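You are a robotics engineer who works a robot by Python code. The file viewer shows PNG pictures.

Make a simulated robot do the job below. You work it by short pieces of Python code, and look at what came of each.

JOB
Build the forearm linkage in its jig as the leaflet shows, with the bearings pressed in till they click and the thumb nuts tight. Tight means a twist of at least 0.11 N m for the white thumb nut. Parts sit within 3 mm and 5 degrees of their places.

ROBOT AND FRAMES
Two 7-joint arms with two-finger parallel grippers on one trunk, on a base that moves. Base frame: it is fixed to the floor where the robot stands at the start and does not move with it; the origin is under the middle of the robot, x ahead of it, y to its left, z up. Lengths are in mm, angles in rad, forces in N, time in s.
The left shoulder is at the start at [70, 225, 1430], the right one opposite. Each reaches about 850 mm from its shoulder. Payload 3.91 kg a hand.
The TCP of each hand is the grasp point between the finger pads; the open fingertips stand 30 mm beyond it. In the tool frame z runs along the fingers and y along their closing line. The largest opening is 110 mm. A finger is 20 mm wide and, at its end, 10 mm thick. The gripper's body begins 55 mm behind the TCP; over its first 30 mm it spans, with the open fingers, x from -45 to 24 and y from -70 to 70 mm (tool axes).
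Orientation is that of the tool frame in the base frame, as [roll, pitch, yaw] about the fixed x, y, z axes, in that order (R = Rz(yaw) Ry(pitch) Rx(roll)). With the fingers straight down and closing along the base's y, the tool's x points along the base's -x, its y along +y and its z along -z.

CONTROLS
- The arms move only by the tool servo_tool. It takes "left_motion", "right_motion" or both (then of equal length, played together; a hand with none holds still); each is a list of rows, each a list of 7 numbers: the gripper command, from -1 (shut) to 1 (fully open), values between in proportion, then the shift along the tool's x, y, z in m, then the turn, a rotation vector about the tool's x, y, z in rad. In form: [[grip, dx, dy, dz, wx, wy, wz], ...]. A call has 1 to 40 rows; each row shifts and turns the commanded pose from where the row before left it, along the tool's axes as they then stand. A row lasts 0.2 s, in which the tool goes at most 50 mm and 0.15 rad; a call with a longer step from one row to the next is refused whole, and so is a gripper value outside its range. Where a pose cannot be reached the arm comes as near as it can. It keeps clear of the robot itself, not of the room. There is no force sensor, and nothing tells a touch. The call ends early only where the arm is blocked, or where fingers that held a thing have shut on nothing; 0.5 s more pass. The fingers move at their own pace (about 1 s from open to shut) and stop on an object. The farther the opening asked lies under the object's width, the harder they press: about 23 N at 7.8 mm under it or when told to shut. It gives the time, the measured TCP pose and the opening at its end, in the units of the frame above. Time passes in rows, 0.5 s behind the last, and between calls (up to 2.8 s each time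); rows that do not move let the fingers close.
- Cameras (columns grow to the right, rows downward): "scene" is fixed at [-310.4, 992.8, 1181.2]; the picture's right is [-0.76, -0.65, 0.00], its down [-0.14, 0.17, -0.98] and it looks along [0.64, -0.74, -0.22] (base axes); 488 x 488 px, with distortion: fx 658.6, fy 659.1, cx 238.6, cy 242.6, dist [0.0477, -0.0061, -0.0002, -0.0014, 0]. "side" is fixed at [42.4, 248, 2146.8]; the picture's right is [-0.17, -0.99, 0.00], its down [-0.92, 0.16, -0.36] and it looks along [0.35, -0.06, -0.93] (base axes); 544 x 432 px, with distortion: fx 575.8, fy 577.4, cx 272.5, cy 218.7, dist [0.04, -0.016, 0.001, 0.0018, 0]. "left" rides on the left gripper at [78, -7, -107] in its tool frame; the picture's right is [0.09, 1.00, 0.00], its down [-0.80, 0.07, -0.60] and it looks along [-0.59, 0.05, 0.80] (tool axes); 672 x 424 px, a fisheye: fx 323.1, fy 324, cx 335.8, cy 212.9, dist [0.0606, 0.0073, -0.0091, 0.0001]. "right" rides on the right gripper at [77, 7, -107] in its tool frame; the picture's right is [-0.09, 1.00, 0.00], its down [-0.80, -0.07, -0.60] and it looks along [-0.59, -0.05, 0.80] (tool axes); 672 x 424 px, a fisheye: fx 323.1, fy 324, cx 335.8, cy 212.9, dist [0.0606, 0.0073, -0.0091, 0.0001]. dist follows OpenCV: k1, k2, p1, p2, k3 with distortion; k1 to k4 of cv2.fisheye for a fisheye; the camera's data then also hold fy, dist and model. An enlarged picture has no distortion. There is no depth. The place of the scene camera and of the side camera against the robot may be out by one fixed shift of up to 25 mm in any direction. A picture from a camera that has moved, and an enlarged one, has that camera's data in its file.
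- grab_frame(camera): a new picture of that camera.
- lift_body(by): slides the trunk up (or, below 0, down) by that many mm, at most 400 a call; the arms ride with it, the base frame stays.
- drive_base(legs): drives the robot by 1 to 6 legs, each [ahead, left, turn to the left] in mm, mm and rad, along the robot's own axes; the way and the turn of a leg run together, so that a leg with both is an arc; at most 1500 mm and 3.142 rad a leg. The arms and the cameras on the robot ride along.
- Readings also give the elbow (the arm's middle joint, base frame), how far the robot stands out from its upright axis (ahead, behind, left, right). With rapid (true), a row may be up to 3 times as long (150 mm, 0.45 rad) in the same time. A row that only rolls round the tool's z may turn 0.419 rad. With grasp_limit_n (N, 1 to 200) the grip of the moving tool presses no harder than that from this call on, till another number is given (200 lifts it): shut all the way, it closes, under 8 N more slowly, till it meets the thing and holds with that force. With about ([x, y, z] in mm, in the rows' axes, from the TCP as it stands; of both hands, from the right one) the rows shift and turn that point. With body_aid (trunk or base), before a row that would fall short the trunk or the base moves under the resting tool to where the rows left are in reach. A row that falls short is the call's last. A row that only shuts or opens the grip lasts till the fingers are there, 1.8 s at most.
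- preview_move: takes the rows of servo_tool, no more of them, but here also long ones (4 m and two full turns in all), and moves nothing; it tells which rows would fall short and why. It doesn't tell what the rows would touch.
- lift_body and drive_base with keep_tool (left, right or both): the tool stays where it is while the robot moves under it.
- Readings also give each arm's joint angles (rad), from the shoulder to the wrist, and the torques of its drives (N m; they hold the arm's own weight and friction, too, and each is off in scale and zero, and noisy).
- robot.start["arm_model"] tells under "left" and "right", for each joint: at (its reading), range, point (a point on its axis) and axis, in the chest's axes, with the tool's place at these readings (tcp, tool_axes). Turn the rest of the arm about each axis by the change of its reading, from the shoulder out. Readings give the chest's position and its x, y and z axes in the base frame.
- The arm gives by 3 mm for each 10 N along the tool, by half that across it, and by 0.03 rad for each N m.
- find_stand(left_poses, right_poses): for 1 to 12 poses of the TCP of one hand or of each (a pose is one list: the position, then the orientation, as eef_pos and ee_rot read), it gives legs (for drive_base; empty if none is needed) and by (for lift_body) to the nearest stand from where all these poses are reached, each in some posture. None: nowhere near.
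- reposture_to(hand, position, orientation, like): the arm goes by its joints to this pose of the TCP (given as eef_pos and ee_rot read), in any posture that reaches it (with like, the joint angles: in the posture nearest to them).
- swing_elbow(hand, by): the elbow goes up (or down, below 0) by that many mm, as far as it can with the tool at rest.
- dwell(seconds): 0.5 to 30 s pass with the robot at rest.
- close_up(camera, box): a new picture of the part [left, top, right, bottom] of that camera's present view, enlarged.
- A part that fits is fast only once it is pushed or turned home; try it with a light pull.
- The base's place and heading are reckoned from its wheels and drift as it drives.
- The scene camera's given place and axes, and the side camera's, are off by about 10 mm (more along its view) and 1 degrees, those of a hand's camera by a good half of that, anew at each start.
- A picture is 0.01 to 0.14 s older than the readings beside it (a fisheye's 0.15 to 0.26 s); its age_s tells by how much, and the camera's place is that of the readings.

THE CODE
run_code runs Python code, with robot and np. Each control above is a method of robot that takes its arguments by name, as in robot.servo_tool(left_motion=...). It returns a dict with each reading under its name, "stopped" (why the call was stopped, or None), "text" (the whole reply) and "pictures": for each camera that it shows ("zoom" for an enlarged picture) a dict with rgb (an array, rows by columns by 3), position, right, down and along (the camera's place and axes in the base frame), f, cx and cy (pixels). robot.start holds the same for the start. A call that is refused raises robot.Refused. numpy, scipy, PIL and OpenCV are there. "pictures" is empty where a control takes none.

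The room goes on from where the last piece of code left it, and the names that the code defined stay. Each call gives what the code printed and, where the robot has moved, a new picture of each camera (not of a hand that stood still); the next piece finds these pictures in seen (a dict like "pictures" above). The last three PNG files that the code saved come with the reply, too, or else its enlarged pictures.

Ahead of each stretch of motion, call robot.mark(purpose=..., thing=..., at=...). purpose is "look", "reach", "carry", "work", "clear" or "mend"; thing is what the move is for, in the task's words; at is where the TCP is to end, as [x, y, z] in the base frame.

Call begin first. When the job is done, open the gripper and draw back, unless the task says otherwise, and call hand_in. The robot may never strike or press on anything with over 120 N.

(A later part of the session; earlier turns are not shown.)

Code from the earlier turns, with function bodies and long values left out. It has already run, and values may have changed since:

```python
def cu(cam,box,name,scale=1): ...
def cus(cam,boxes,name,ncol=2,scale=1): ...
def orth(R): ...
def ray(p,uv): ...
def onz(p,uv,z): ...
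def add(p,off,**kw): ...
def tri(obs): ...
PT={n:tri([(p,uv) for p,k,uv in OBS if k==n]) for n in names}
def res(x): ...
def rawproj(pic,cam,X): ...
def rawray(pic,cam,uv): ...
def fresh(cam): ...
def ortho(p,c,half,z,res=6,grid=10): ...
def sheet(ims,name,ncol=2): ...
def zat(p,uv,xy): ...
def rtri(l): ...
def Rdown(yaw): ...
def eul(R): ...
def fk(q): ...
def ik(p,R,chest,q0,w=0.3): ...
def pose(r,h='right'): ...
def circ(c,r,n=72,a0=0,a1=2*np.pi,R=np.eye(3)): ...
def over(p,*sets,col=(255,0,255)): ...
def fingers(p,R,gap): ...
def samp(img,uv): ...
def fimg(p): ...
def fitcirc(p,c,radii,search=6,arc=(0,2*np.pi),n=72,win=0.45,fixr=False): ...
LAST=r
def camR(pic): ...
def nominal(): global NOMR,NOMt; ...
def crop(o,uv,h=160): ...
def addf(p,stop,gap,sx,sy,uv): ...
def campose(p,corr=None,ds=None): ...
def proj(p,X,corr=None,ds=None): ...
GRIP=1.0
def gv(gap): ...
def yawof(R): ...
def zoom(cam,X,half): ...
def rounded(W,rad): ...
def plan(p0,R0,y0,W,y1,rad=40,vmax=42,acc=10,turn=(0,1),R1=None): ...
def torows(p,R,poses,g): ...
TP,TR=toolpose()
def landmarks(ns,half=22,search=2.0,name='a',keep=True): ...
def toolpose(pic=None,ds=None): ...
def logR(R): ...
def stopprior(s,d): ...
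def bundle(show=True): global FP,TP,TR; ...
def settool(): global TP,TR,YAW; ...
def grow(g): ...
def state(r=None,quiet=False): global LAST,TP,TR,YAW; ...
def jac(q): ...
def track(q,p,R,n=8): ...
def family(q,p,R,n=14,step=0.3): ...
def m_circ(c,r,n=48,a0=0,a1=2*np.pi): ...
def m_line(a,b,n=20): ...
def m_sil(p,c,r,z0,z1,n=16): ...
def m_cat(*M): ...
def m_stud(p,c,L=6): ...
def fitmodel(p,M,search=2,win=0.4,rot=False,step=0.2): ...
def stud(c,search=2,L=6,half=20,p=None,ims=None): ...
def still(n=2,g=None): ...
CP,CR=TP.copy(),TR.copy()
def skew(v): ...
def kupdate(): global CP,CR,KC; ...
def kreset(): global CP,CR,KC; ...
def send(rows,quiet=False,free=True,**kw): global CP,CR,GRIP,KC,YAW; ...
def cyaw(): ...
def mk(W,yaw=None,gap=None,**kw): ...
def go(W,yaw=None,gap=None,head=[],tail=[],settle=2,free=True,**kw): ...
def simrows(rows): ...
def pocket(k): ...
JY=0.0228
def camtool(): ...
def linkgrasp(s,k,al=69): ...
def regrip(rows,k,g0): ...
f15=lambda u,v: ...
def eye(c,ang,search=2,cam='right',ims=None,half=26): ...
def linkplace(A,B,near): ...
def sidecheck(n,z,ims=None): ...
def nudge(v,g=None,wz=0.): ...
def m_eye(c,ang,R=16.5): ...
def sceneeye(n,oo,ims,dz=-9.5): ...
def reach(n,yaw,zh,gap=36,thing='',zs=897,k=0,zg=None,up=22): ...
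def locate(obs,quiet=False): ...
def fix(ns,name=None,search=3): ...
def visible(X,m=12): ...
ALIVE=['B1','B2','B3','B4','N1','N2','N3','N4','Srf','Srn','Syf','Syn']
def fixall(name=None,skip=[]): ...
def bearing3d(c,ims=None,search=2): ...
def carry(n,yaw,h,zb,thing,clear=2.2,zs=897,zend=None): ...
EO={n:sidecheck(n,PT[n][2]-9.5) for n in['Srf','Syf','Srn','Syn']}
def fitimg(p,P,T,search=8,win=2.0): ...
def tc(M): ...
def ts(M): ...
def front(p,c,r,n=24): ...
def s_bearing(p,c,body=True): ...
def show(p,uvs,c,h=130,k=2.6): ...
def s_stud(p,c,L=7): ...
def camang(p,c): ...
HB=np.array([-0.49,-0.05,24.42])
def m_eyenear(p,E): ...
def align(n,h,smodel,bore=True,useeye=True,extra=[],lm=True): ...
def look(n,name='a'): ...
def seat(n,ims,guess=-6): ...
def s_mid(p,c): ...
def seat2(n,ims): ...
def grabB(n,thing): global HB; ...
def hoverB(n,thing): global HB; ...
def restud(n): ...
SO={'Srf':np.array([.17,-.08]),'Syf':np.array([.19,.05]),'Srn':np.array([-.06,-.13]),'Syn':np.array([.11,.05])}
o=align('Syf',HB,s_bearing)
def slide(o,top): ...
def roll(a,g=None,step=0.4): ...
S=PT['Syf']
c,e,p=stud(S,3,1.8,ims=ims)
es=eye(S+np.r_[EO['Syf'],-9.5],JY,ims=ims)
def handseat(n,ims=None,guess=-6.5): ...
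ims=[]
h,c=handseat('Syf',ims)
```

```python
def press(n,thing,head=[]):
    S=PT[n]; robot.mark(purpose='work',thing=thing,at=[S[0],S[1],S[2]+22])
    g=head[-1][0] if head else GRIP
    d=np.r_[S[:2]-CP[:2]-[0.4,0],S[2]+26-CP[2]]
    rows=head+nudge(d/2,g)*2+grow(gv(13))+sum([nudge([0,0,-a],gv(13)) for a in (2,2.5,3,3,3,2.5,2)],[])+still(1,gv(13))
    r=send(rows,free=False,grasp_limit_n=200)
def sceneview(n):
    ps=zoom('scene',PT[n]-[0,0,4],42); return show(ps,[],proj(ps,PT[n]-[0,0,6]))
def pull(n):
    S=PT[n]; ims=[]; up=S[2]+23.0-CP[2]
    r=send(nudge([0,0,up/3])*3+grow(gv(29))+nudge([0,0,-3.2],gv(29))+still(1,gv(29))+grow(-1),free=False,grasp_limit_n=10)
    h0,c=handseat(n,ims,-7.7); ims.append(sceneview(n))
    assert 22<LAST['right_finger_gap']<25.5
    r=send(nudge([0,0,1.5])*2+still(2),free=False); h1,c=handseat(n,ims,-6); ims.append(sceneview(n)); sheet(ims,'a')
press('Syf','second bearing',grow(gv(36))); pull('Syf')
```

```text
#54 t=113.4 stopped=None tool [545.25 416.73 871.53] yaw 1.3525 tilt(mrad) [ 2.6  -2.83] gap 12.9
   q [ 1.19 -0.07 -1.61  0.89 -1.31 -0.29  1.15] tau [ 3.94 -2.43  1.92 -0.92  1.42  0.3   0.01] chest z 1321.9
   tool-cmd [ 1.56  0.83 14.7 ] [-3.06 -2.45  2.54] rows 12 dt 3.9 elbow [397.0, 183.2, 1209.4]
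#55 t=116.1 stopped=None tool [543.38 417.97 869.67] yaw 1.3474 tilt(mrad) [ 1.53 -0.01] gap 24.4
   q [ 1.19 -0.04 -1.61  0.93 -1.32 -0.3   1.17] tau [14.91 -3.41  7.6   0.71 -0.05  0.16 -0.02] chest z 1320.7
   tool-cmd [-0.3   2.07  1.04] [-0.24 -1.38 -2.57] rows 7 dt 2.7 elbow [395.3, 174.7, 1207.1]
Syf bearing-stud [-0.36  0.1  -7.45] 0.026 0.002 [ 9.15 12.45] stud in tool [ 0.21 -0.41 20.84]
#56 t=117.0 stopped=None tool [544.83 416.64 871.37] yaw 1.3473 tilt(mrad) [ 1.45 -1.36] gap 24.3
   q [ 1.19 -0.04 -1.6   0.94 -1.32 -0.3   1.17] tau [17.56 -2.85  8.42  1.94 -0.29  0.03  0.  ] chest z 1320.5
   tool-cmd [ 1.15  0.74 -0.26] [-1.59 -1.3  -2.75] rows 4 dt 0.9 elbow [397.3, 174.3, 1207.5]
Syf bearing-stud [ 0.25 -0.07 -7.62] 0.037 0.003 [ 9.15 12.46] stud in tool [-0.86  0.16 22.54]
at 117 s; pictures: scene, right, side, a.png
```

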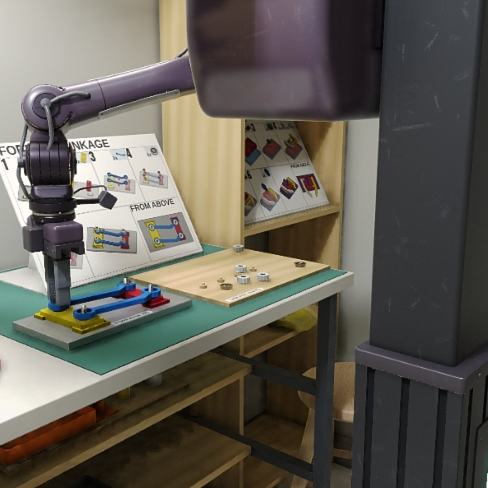

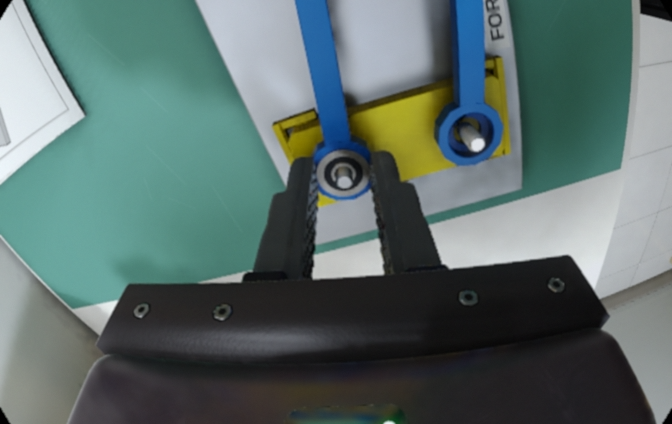

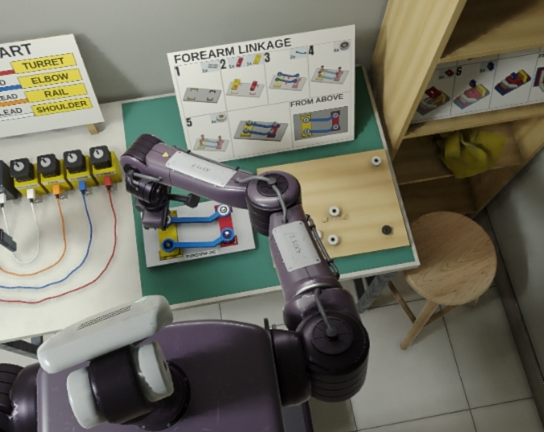

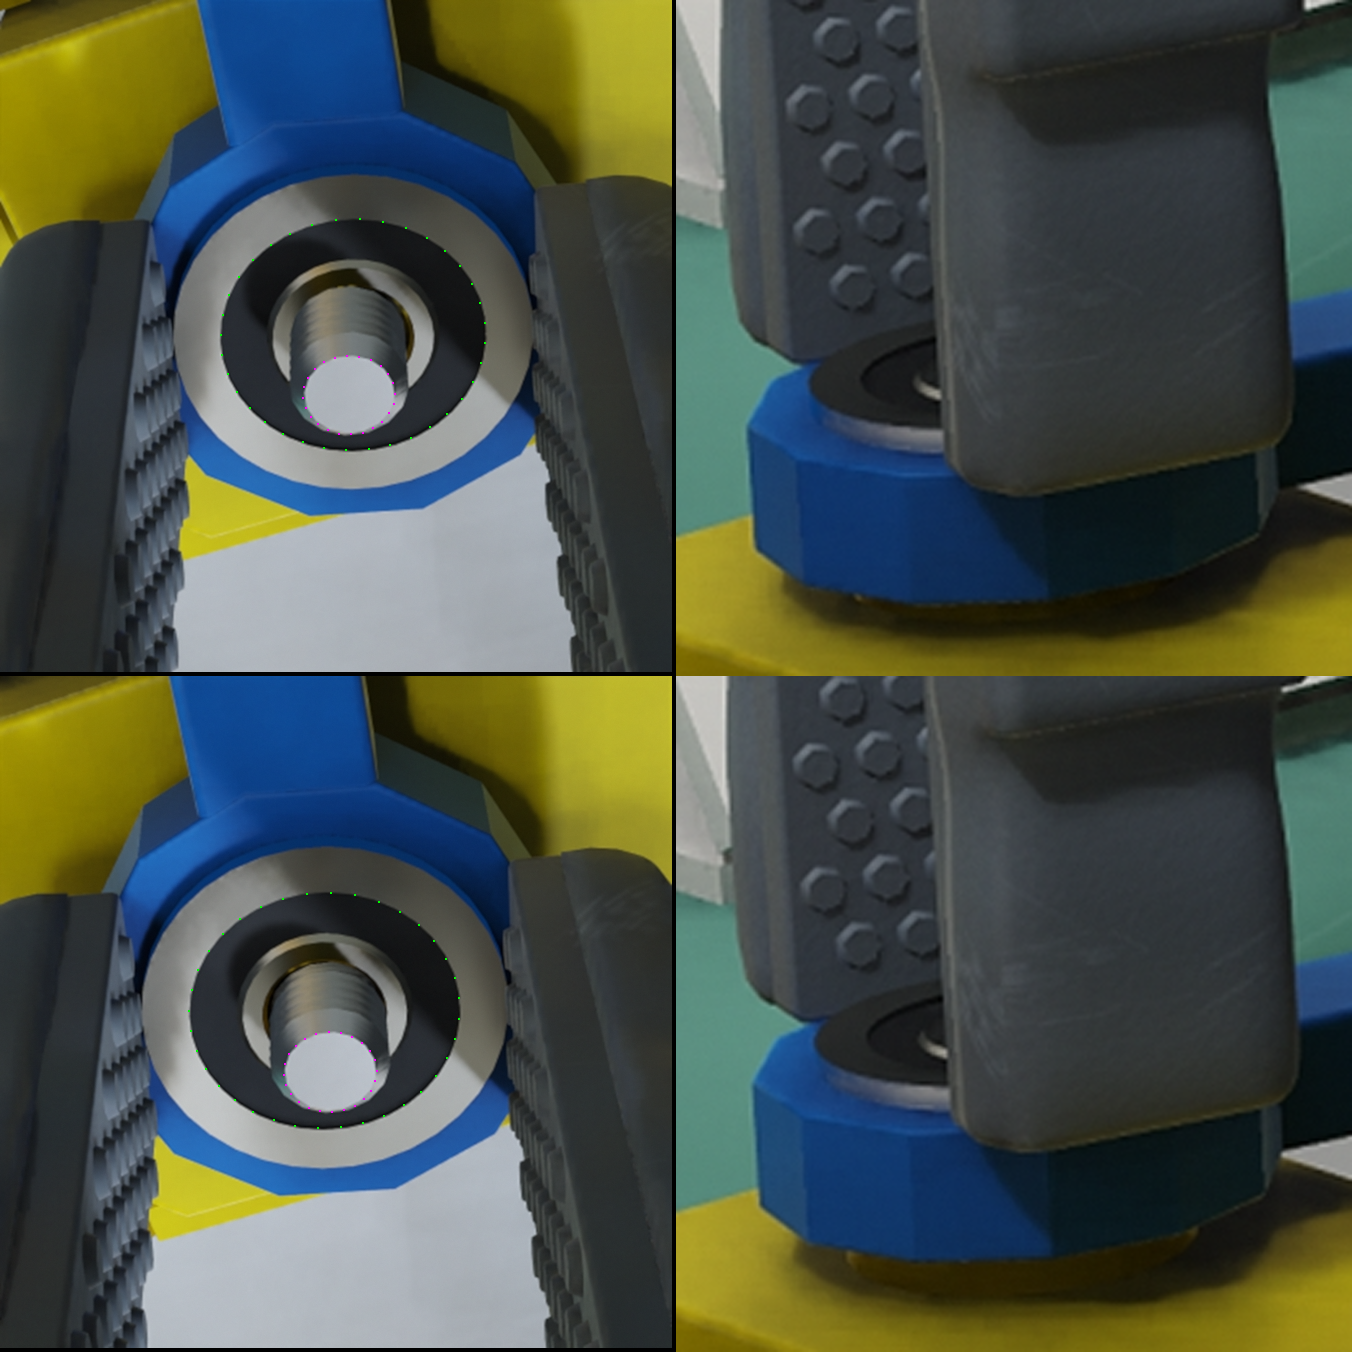

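```python
def restud(n):
    p=zoom('side',PT[n]-[0,0,6],50); c,rr,e=fitcirc(p,PT[n],[3.0],search=1.5); d=(c-PT[n])[:2]-SO[n]; print(n,'moved',d,rr,round(e,3))
    if e<0.06 and np.linalg.norm(d)<1.8 and abs(rr[0]-3.03)<0.15: PT[n]=PT[n]+np.r_[d,0]
for n in SO: ALIVE.remove(n)
def carry(n,yaw,h,zb,thing,clear=2.2,zs=897,zend=None):
    t=PT[n]+[0,0,clear+zb]-Rdown(yaw)@h-[0.8,0,0]
    robot.mark(purpose='carry',thing=thing,at=[t[0],t[1],t[2]-12 if zend is None else zend])
    rows=mk([[CP[0],CP[1],zs],[t[0],t[1],zs],t],yaw,rad=[(42,50),(zs-t[2]-2,35)],turn=(0.1,0.95),vmax=42,acc=9); simrows(rows)
    return send(rows+still(4))
robot.mark(purpose='clear',thing='second bearing',at=list(CP-[0,0,1]))
r=send(nudge([0,0,-1.0])+grow(gv(36)),free=False,quiet=True)
grabB('B3','third bearing')
for n in SO: restud(n)
for n in ['Srn','Syn']: EO[n]=sidecheck(n,PT[n][2]-9.5)
ims=[];h=seat('Srf',ims,-8);h=seat('Syf',ims,-8); sheet(ims,'b')
o=hoverB('Srn','third bearing')
```

```text
sim end [ 1.19  0.95 -1.76  1.76 -1.12 -0.3  -0.12] margin [1.73 0.36 0.81 0.7  0.08 1.7  1.8 ]
#58 t=121.8 stopped=None tool [456.85 116.71 857.9 ] yaw 2.4461 tilt(mrad) [-1.38  2.29] gap 36.3
   q [ 1.33  0.93 -1.96  1.77 -1.03 -0.25 -0.07] tau [12.69  0.5   9.06  1.26 -0.2   0.04 -0.03] chest z 1321.5
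   tool-cmd [-0.44  0.58 -0.1 ] [ 2.28  1.39 -3.92] rows 15 dt 3.9 elbow [308.6, -82.6, 1271.4]
B3 [0.11 1.1  0.  ] [5.61 9.2 ] 0.003
N3 [0.14 0.92 0.  ] [5.7] 0.021
N4 [0.03 0.88 0.  ] [5.7] 0.022
res [ 0.4  -0.35 -0.01  0.54 -0.05 -0.33]
tool [456.62 115.78 857.59] yaw 2.4463 tilt [-1.42  2.03] tool-cmd [-0.45 -0.61 -0.35] [ 1.8   1.28 -3.32]
#59 t=123.6 stopped=None tool [457.5  116.91 843.88] yaw 2.4464 tilt(mrad) [-2.14  0.69] gap 23.4
   q [ 1.31  0.9  -1.96  1.73 -1.   -0.25 -0.09] tau [12.75  0.51  9.29  1.17 -0.17  0.04 -0.02] chest z 1321.5
   tool-cmd [-0.06  0.42  1.44] [ 0.68  2.14 -3.55] rows 5 dt 1.8 elbow [313.2, -80.3, 1264.3]
in hand [ 0.42  0.01 26.07] [-0.27 -0.02 27.25] 0.0030360188996740867
Srf moved [-0.08 -0.22] [3.05] 0.036
Syf moved [-0.04  0.49] [3.04] 0.031
Srn moved [-0.07 -0.08] [3.05] 0.027
Syn moved [0.03 0.48] [3.07] 0.03
Srn stud [-0.06 -0.13] eye-stud [-0.8  -0.04] 0.031 0.125
Syn stud [0.11 0.05] eye-stud [-0.69 -0.2 ] 0.038 0.138
Srf bearing top - stud top [-0.11 -0.14 -7.77] 0.14
Syf bearing top - stud top [-0.01 -0.01 -7.65] 0.23
sim end [ 1.35  0.47 -1.85  1.62 -1.2  -0.22  0.27] margin [1.57 0.87 0.61 0.68 0.25 1.76 2.73]
#60 t=126.5 stopped=None tool [485.28 277.46 882.34] yaw 2.4461 tilt(mrad) [-1.91  1.35] gap 23.4
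   q [ 1.34  0.47 -1.85  1.62 -1.2  -0.23  0.27] tau [15.6  -0.39  9.93  1.21 -0.17  0.1  -0.01] chest z 1319.8
   tool-cmd [ 0.13  1.5  -1.56] [ 1.35  1.91 -3.93] rows 14 dt 2.9 elbow [387.5, 26.2, 1252.3]
in hand [ 0.45 -0.01 25.97] [ 0.4  -0.02 26.07] 0.0025892386070642814
scene stud [0.44 5.41] 0.71 part [4.59 1.86] 0.26
eye [-0.38  0.33  0.  ] 0.023
res [-0.52 -0.04 -0.02 -0.31]
tool [484.85 276.93 881.97] yaw 2.4462 tilt [-1.92  1.18] tool-cmd [-0.35  0.47 -1.41] [ 1.24  1.79 -3.53]
offset [-1.13  1.01  7.12]
at 127 s; pictures: scene, right, side, b.png, a.png
```

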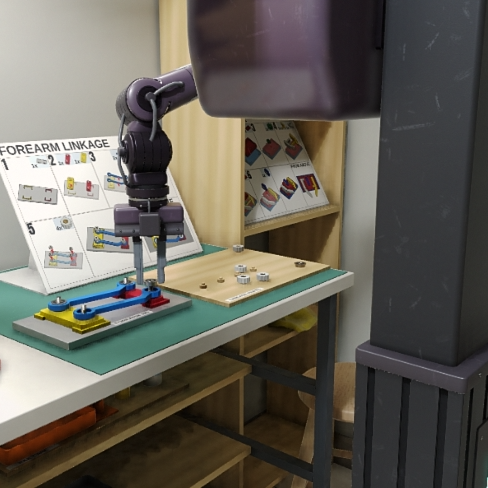

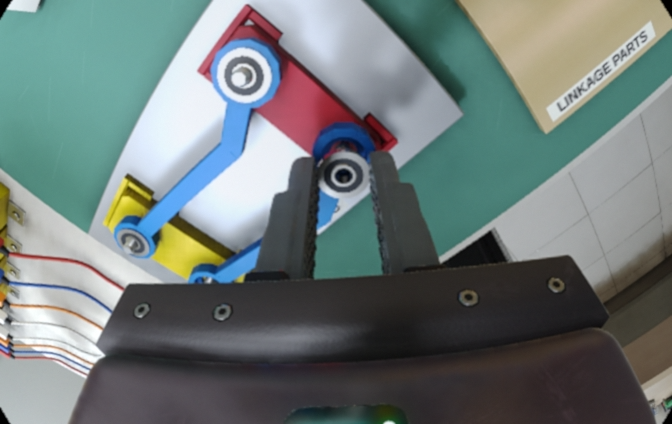

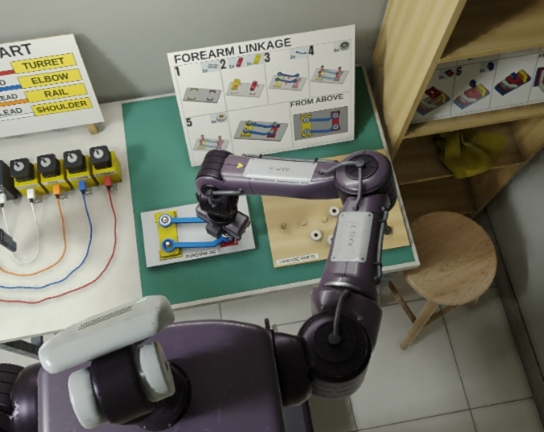

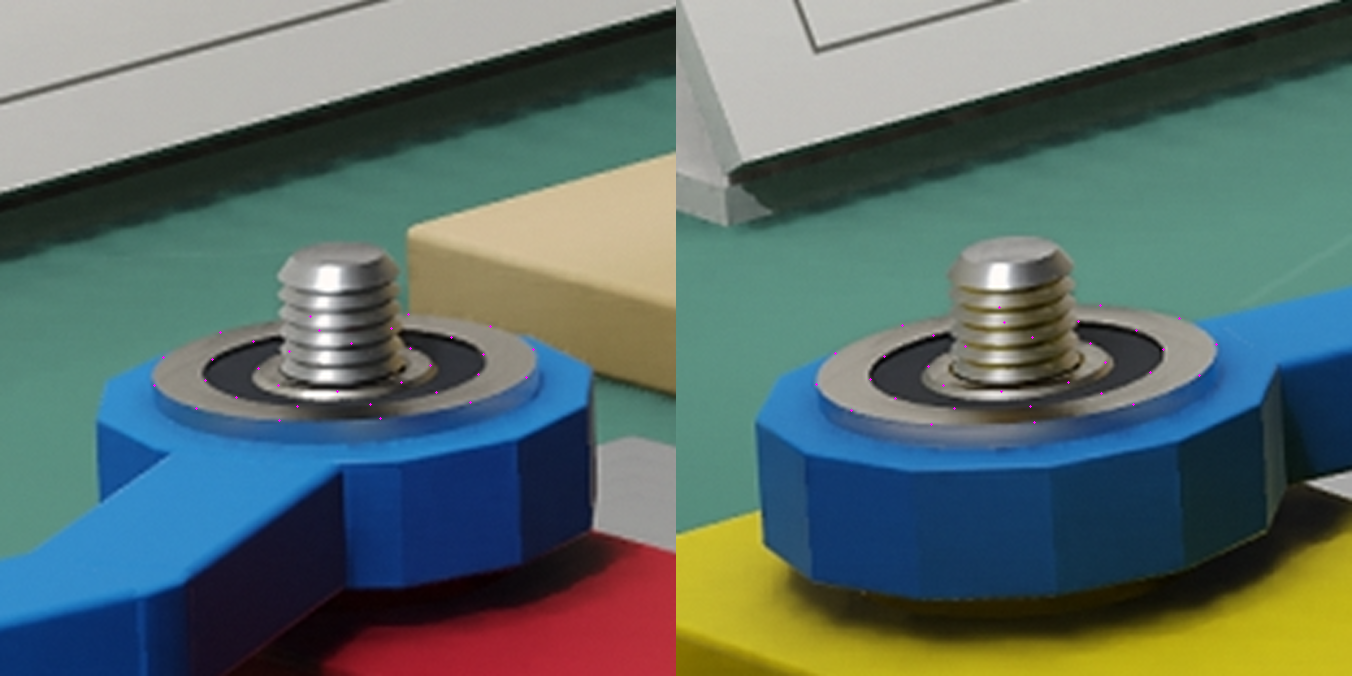

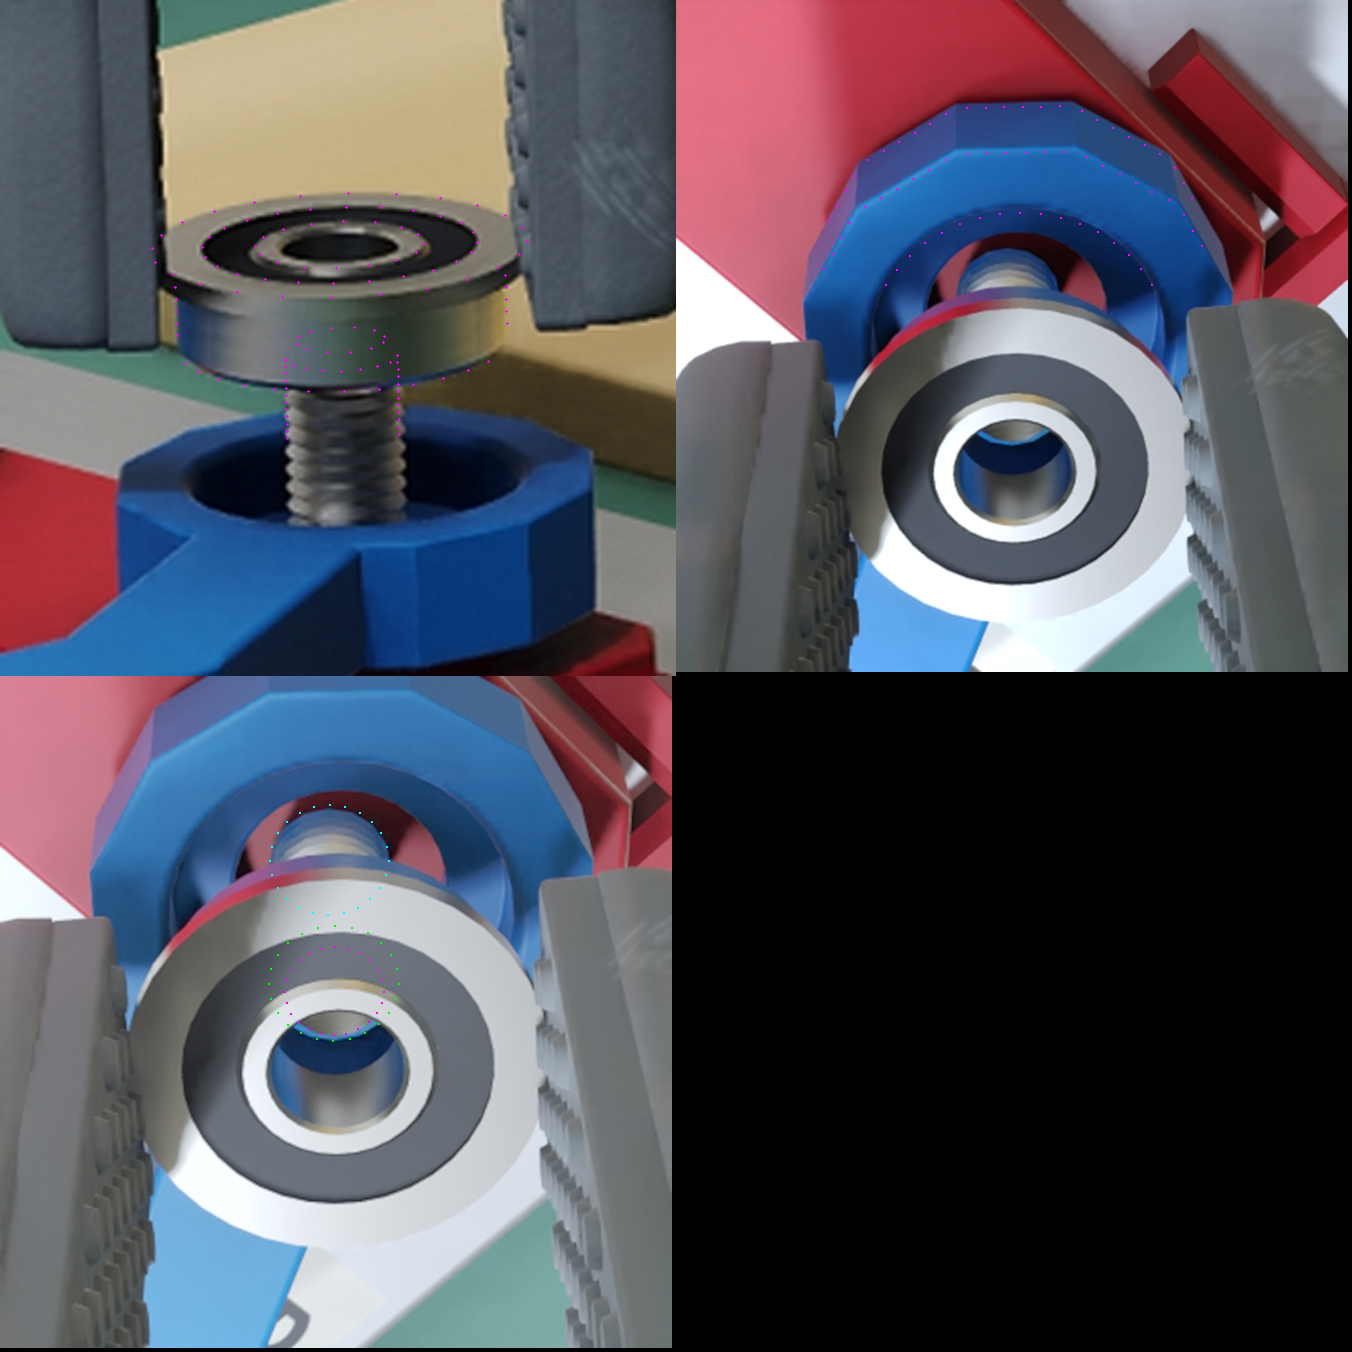

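```python
r=send(nudge(np.r_[-o[:2]*0.9,0.2])+still(3),free=False)
o=align('Srn',HB,s_bearing)
assert np.linalg.norm(o[:2])<0.9
r=send(slide(o,-4.8)+still(2),free=False)
look('Srn','b')
```

```text
#61 t=127.4 stopped=None tool [486.34 276.85 883.18] yaw 2.4469 tilt(mrad) [-2.21  0.66] gap 23.4
   q [ 1.34  0.47 -1.84  1.62 -1.2  -0.22  0.26] tau [15.17 -1.39  9.8   1.32 -0.19  0.   -0.04] chest z 1319.8
   tool-cmd [ 0.12  1.3  -0.4 ] [ 0.72  2.08 -2.81] rows 4 dt 0.9 elbow [388.0, 25.8, 1252.8]
scene stud [0.16 3.25] 1.03 part [2.59 2.22] 0.24
eye [ 0.24 -0.21  0.  ] 0.022
res [-0.35 -0.04  0.01  0.08]
tool [486.31 276.38 882.69] yaw 2.4469 tilt [-2.41  0.82] tool-cmd [ 0.09  0.83 -0.9 ] [ 0.88  2.28 -2.82]
offset [0.32 0.45 7.84]
#62 t=129.6 stopped=None tool [486.56 276.74 870.94] yaw 2.4463 tilt(mrad) [-4.03  1.04] gap 23.4
   q [ 1.32  0.46 -1.85  1.59 -1.18 -0.23  0.24] tau [14.39 -1.24  9.83  1.1  -0.06  0.02 -0.06] chest z 1319.8
   tool-cmd [ 0.6   1.57 -0.  ] [ 1.1   3.9  -3.43] rows 9 dt 2.2 elbow [388.1, 27.3, 1248.9]
in hand [ 0.56 -0.   25.76] [ 0.41 -0.01 26.02] 0.019437320377590606
scene [ 4.79 -2.6 ] 0.25068142519115394 top-stud [ 0.07  0.08 -3.51]
at 130 s; pictures: scene, right, side, a.png, b.png
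```

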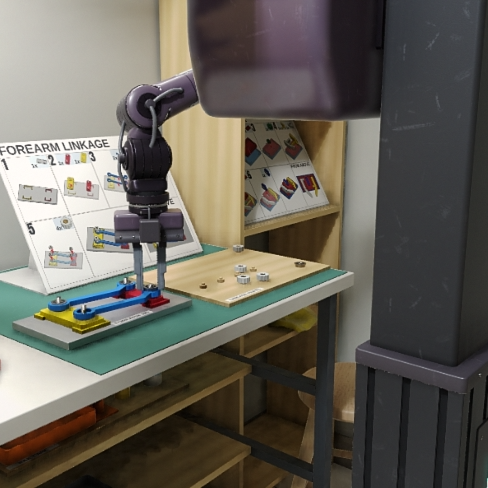

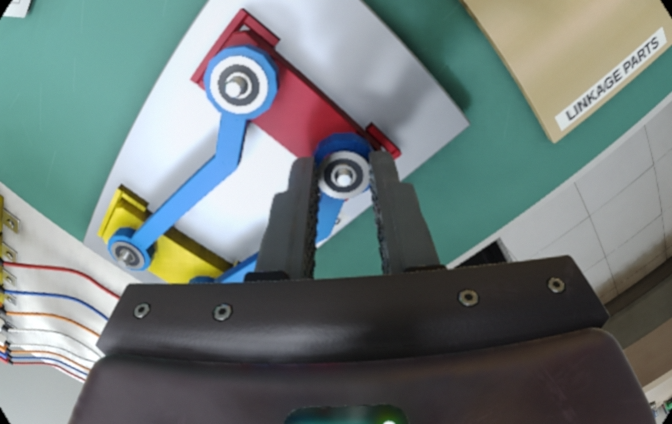

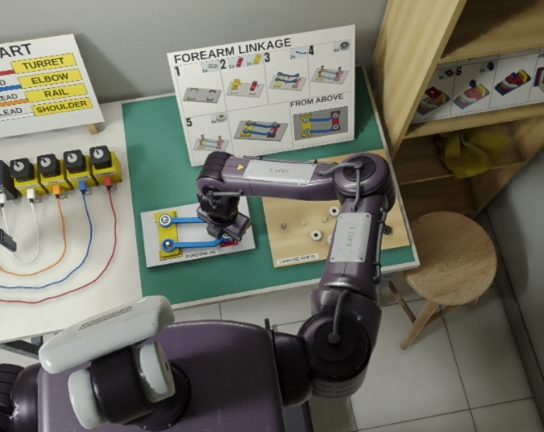

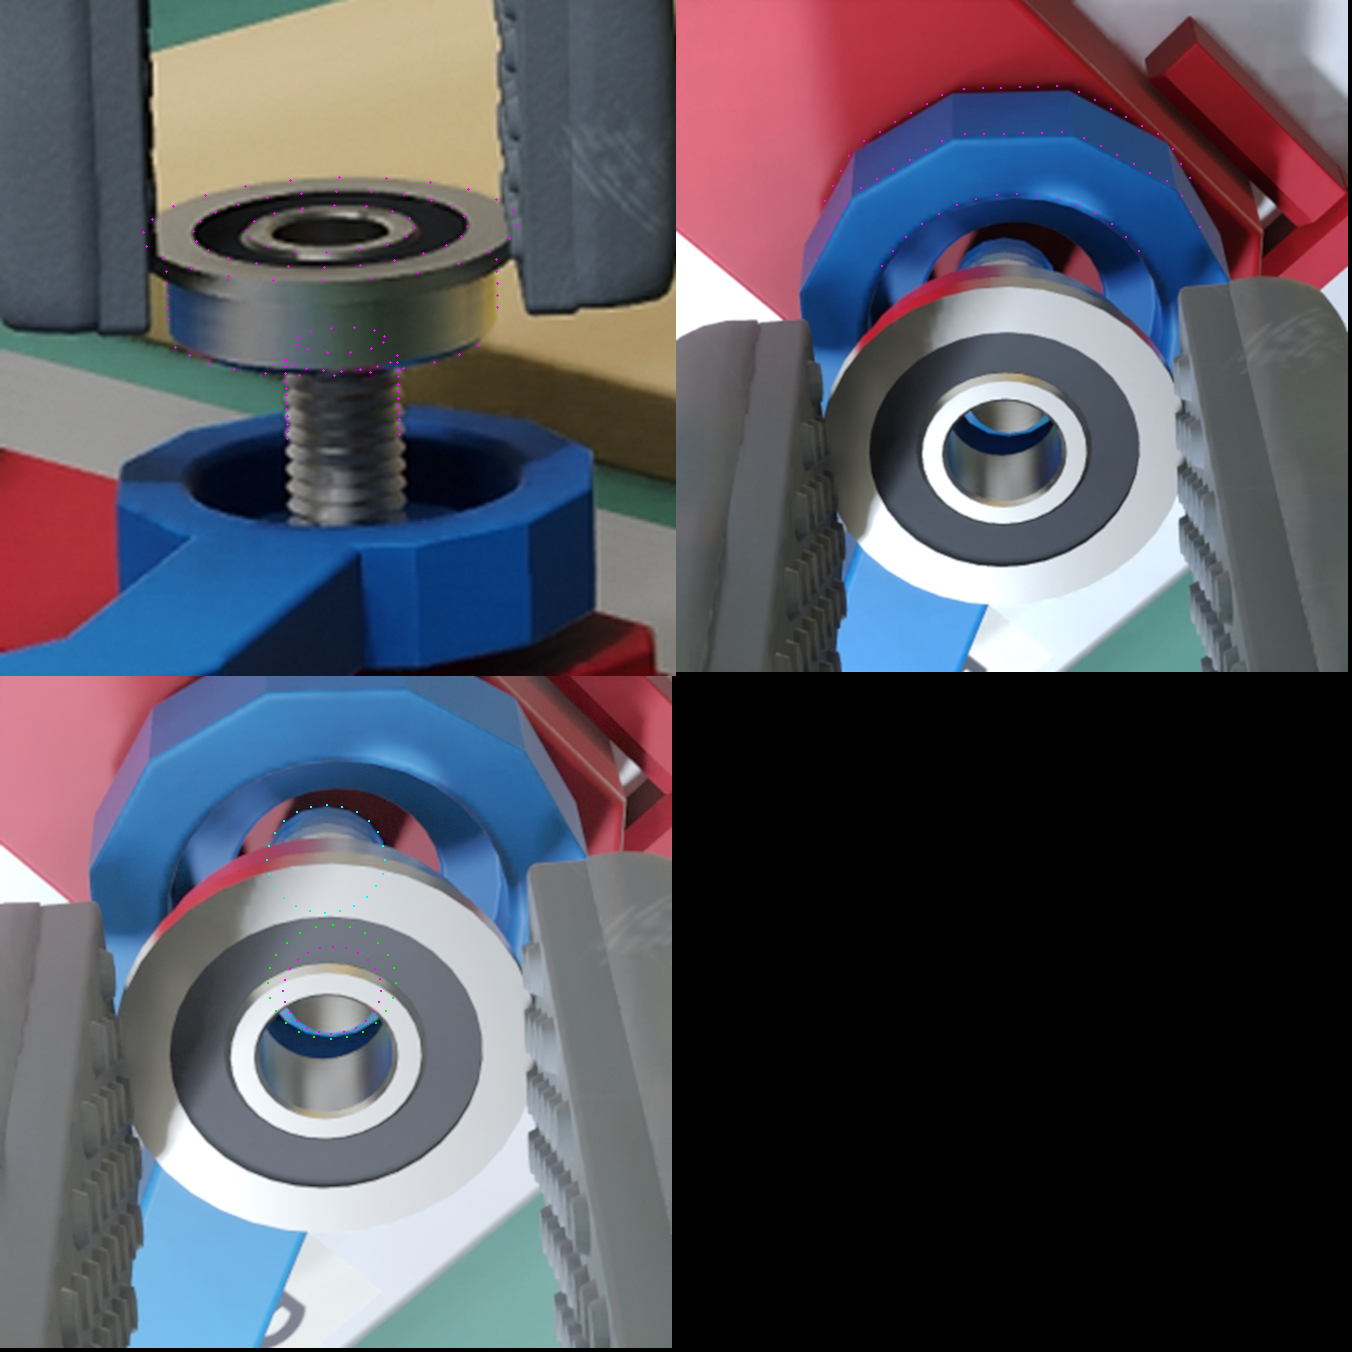

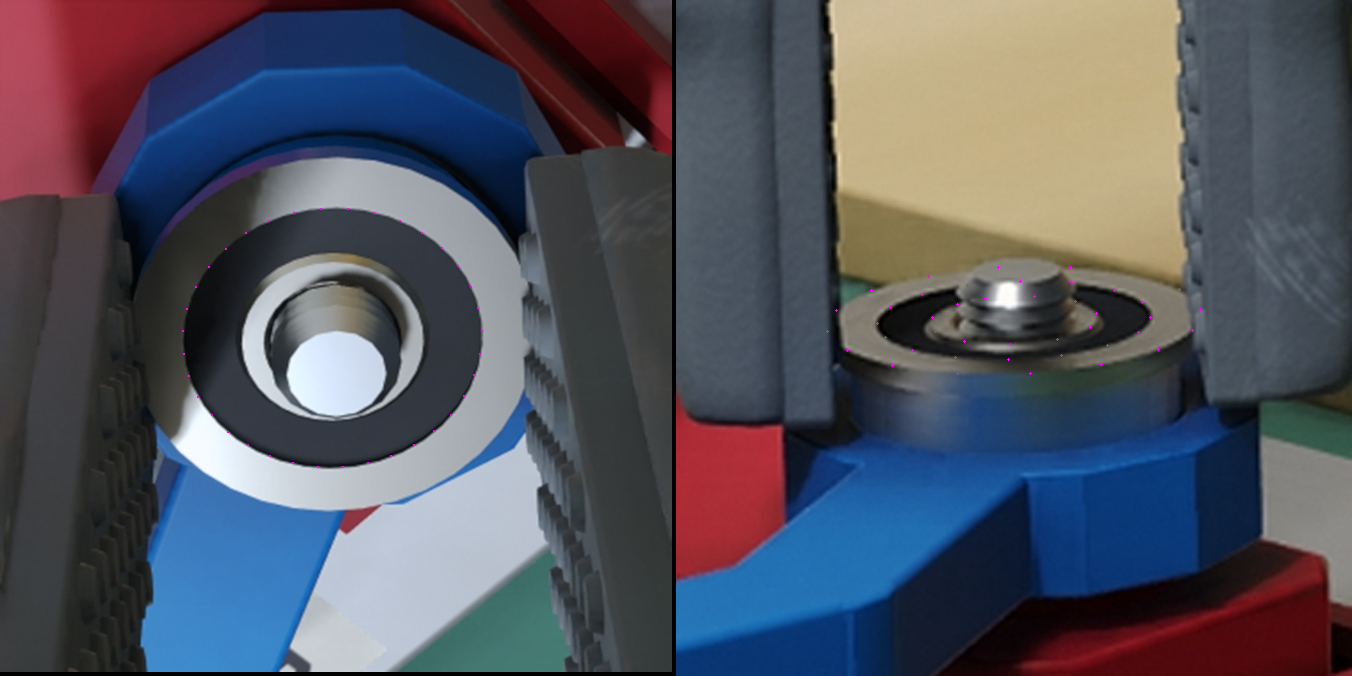

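```python
r=send(nudge([0,0,-0.8])+grow(gv(30)),free=False)
ims=[]; h=seat('Srn',ims); sheet(ims,'b'); _=sidecheck('Syn',PT['Syn'][2]-9.5)
assert h<-5.5
press('Srn','third bearing'); _=sidecheck('Syn',PT['Syn'][2]-9.5); pull('Srn'); _=sidecheck('Syn',PT['Syn'][2]-9.5)
```

```text
#63 t=130.7 stopped=None tool [485.9  275.48 870.39] yaw 2.4457 tilt(mrad) [-3.44 -0.32] gap 30.6
   q [ 1.32  0.46 -1.86  1.59 -1.18 -0.23  0.24] tau [15.59 -0.47  9.64  1.06 -0.23  0.02  0.  ] chest z 1319.9
   tool-cmd [-0.05  0.31  0.24] [-0.26  3.31 -3.98] rows 2 dt 1.1 elbow [387.1, 29.5, 1244.9]
Srn bearing top - stud top [-0.27 -0.3  -6.4 ] 0.13
Syn stud [0.11 0.05] eye-stud [-0.72 -0.09] 0.05 0.152
#64 t=133.7 stopped=None tool [485.36 276.14 871.23] yaw 2.4478 tilt(mrad) [-2.28 -2.85] gap 13.3
   q [ 1.33  0.45 -1.87  1.57 -1.17 -0.21  0.24] tau [ 4.96 -1.29  3.06 -2.25  1.94 -0.56 -0.07] chest z 1320.6
   tool-cmd [-0.51  0.44 14.41] [-2.78  2.15 -1.93] rows 11 dt 3.0 elbow [392.9, 31.9, 1249.6]
Syn stud [0.09 0.05] eye-stud [-0.58  0.15] 0.036 0.152
#65 t=136.6 stopped=None tool [486.47 275.51 870.14] yaw 2.4482 tilt(mrad) [-2.7   0.67] gap 23.9
   q [ 1.33  0.46 -1.87  1.59 -1.16 -0.22  0.24] tau [14.16 -1.48  9.65  1.44 -0.25  0.15  0.04] chest z 1319.1
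   tool-cmd [ 0.61 -0.18  1.52] [ 0.74  2.57 -1.47] rows 7 dt 2.9 elbow [387.9, 30.0, 1249.6]
Srn bearing-stud [-0.1  -0.11 -8.34] 0.022 0.024 [ 9.19 12.5 ] stud in tool [-0.86 -0.17 21.32]
#66 t=137.5 stopped=None tool [485.82 275.23 873.16] yaw 2.4479 tilt(mrad) [-3.02  0.79] gap 23.9
   q [ 1.34  0.46 -1.87  1.6  -1.17 -0.22  0.25] tau [15.49 -0.79  9.58  1.07 -0.29  0.11  0.  ] chest z 1319.0
   tool-cmd [-0.05 -0.46  1.53] [ 0.85  2.89 -1.82] rows 4 dt 0.9 elbow [389.1, 27.2, 1250.9]
Srn bearing-stud [-0.23 -0.26 -4.41] 0.022 0.05 [ 9.19 12.48] stud in tool [-0.12 -0.37 24.33]
Syn stud [0.12 0.1 ] eye-stud [-2.74 -0.45] 0.041 0.14
at 138 s; pictures: scene, side, b.png, a.png
```

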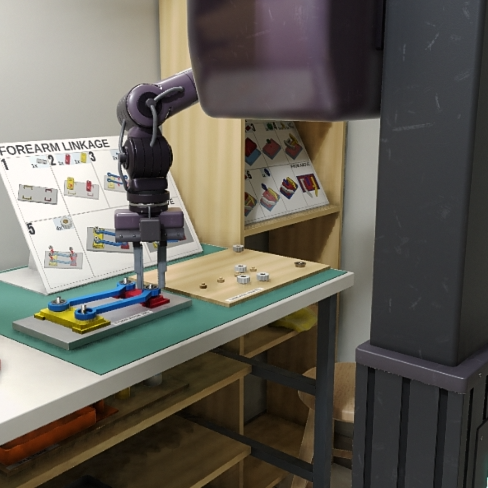

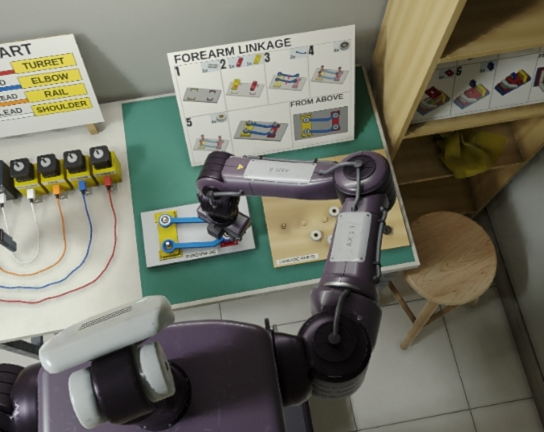

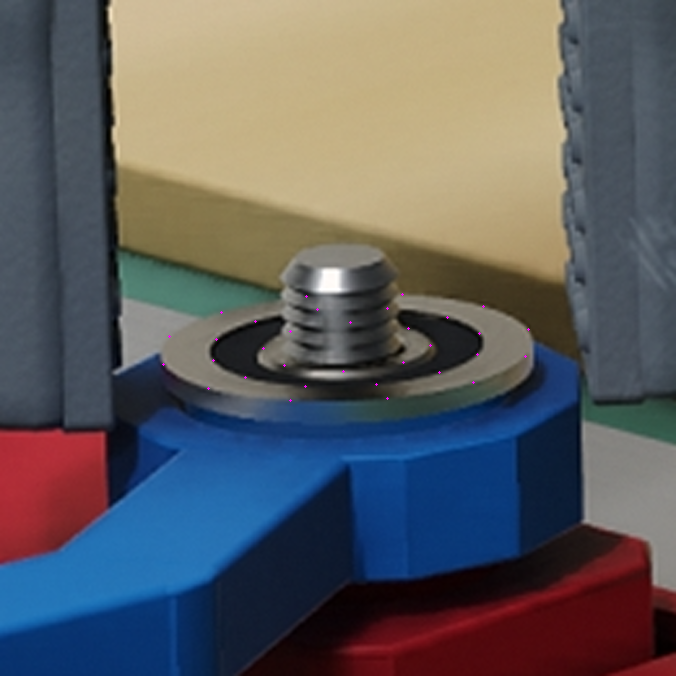

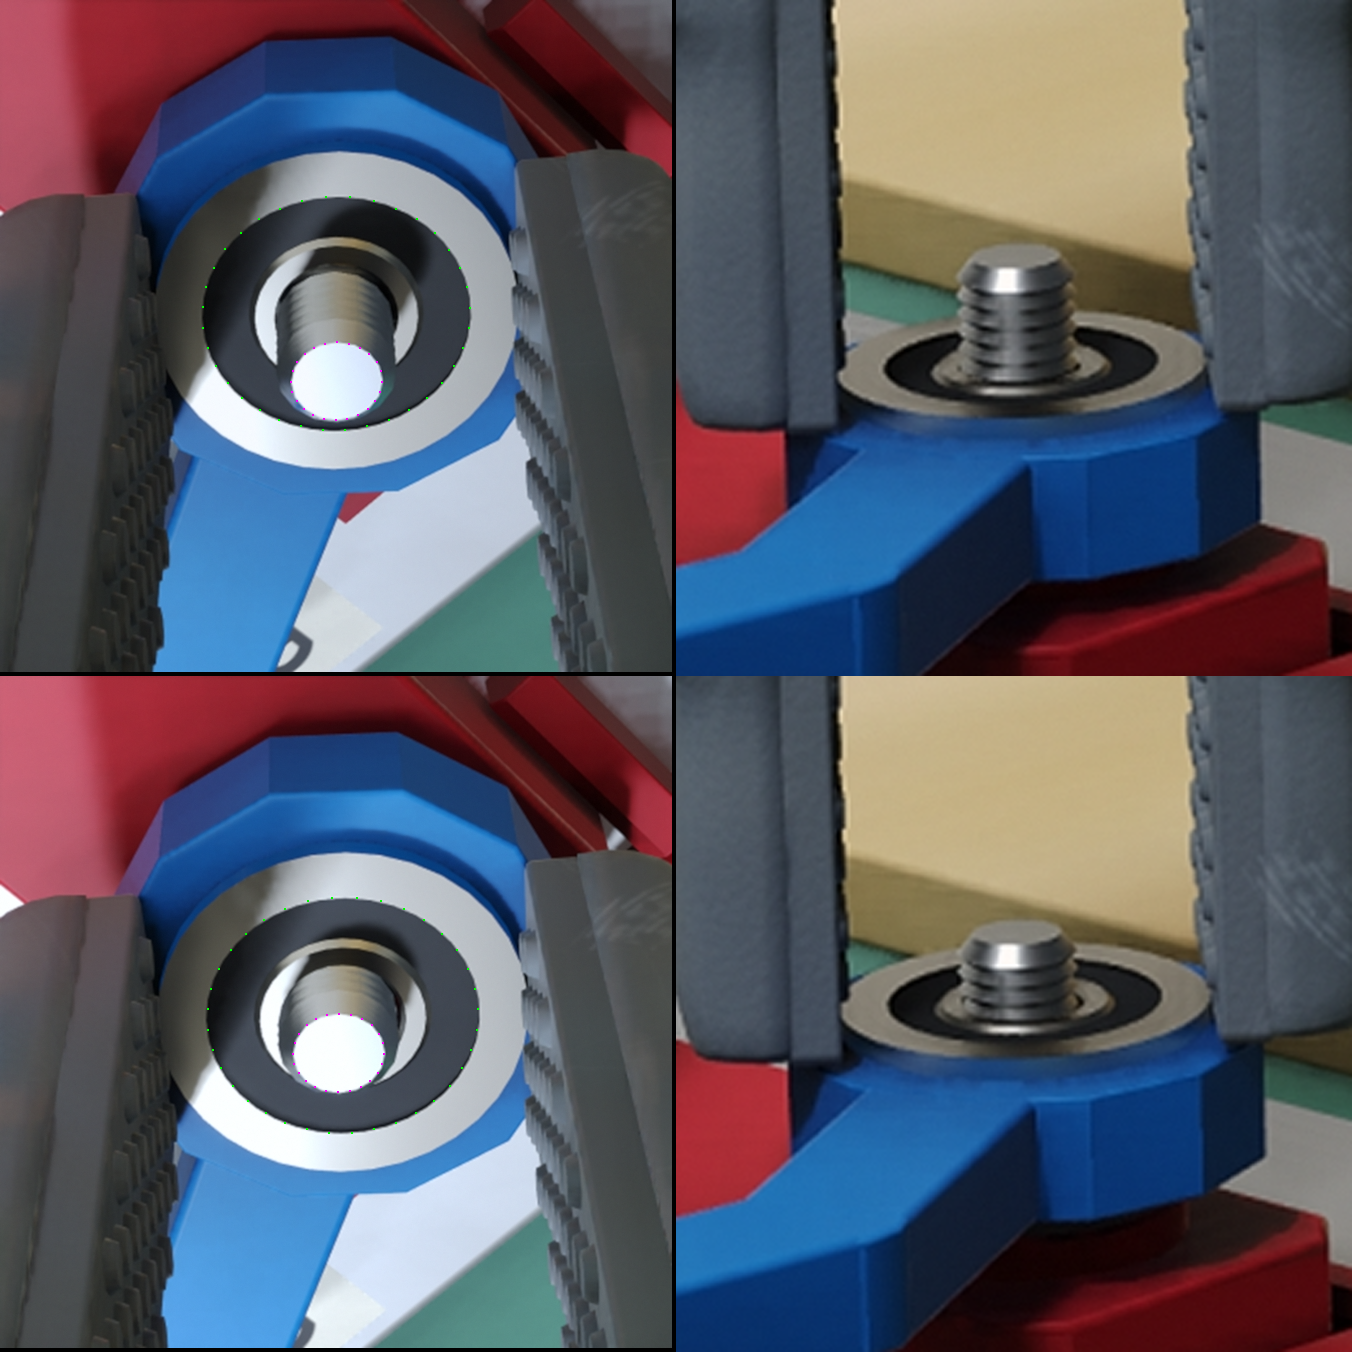

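```python
r=send(nudge([0,0,-1.2],wz=0.0105)*2+still(2),free=False); oo=sidecheck('Syn',PT['Syn'][2]-9.5)
if abs(oo[0])<0.7:
    robot.mark(purpose='clear',thing='third bearing',at=list(CP))
    r=send(grow(gv(36)),free=False); oo=sidecheck('Syn',PT['Syn'][2]-9.5)
sheet([sceneview('Srn'),zoom('side',PT['Syn'],50)],'a')
```

```text
#67 t=138.4 stopped=None tool [486.04 275.65 870.01] yaw 2.4270 tilt(mrad) [-2.14  1.75] gap 23.9
   q [ 1.33  0.46 -1.87  1.6  -1.17 -0.23  0.27] tau [14.79 -1.31  9.82  1.06 -0.24  0.09  0.01] chest z 1319.1
   tool-cmd [ 0.18 -0.04  0.78] [ 1.81  2.01 -1.65] rows 4 dt 0.9 elbow [385.7, 27.0, 1246.4]
Syn stud [0.11 0.08] eye-stud [-1.26 -0.47] 0.038 0.133
at 138 s; pictures: scene, side, a.png
```

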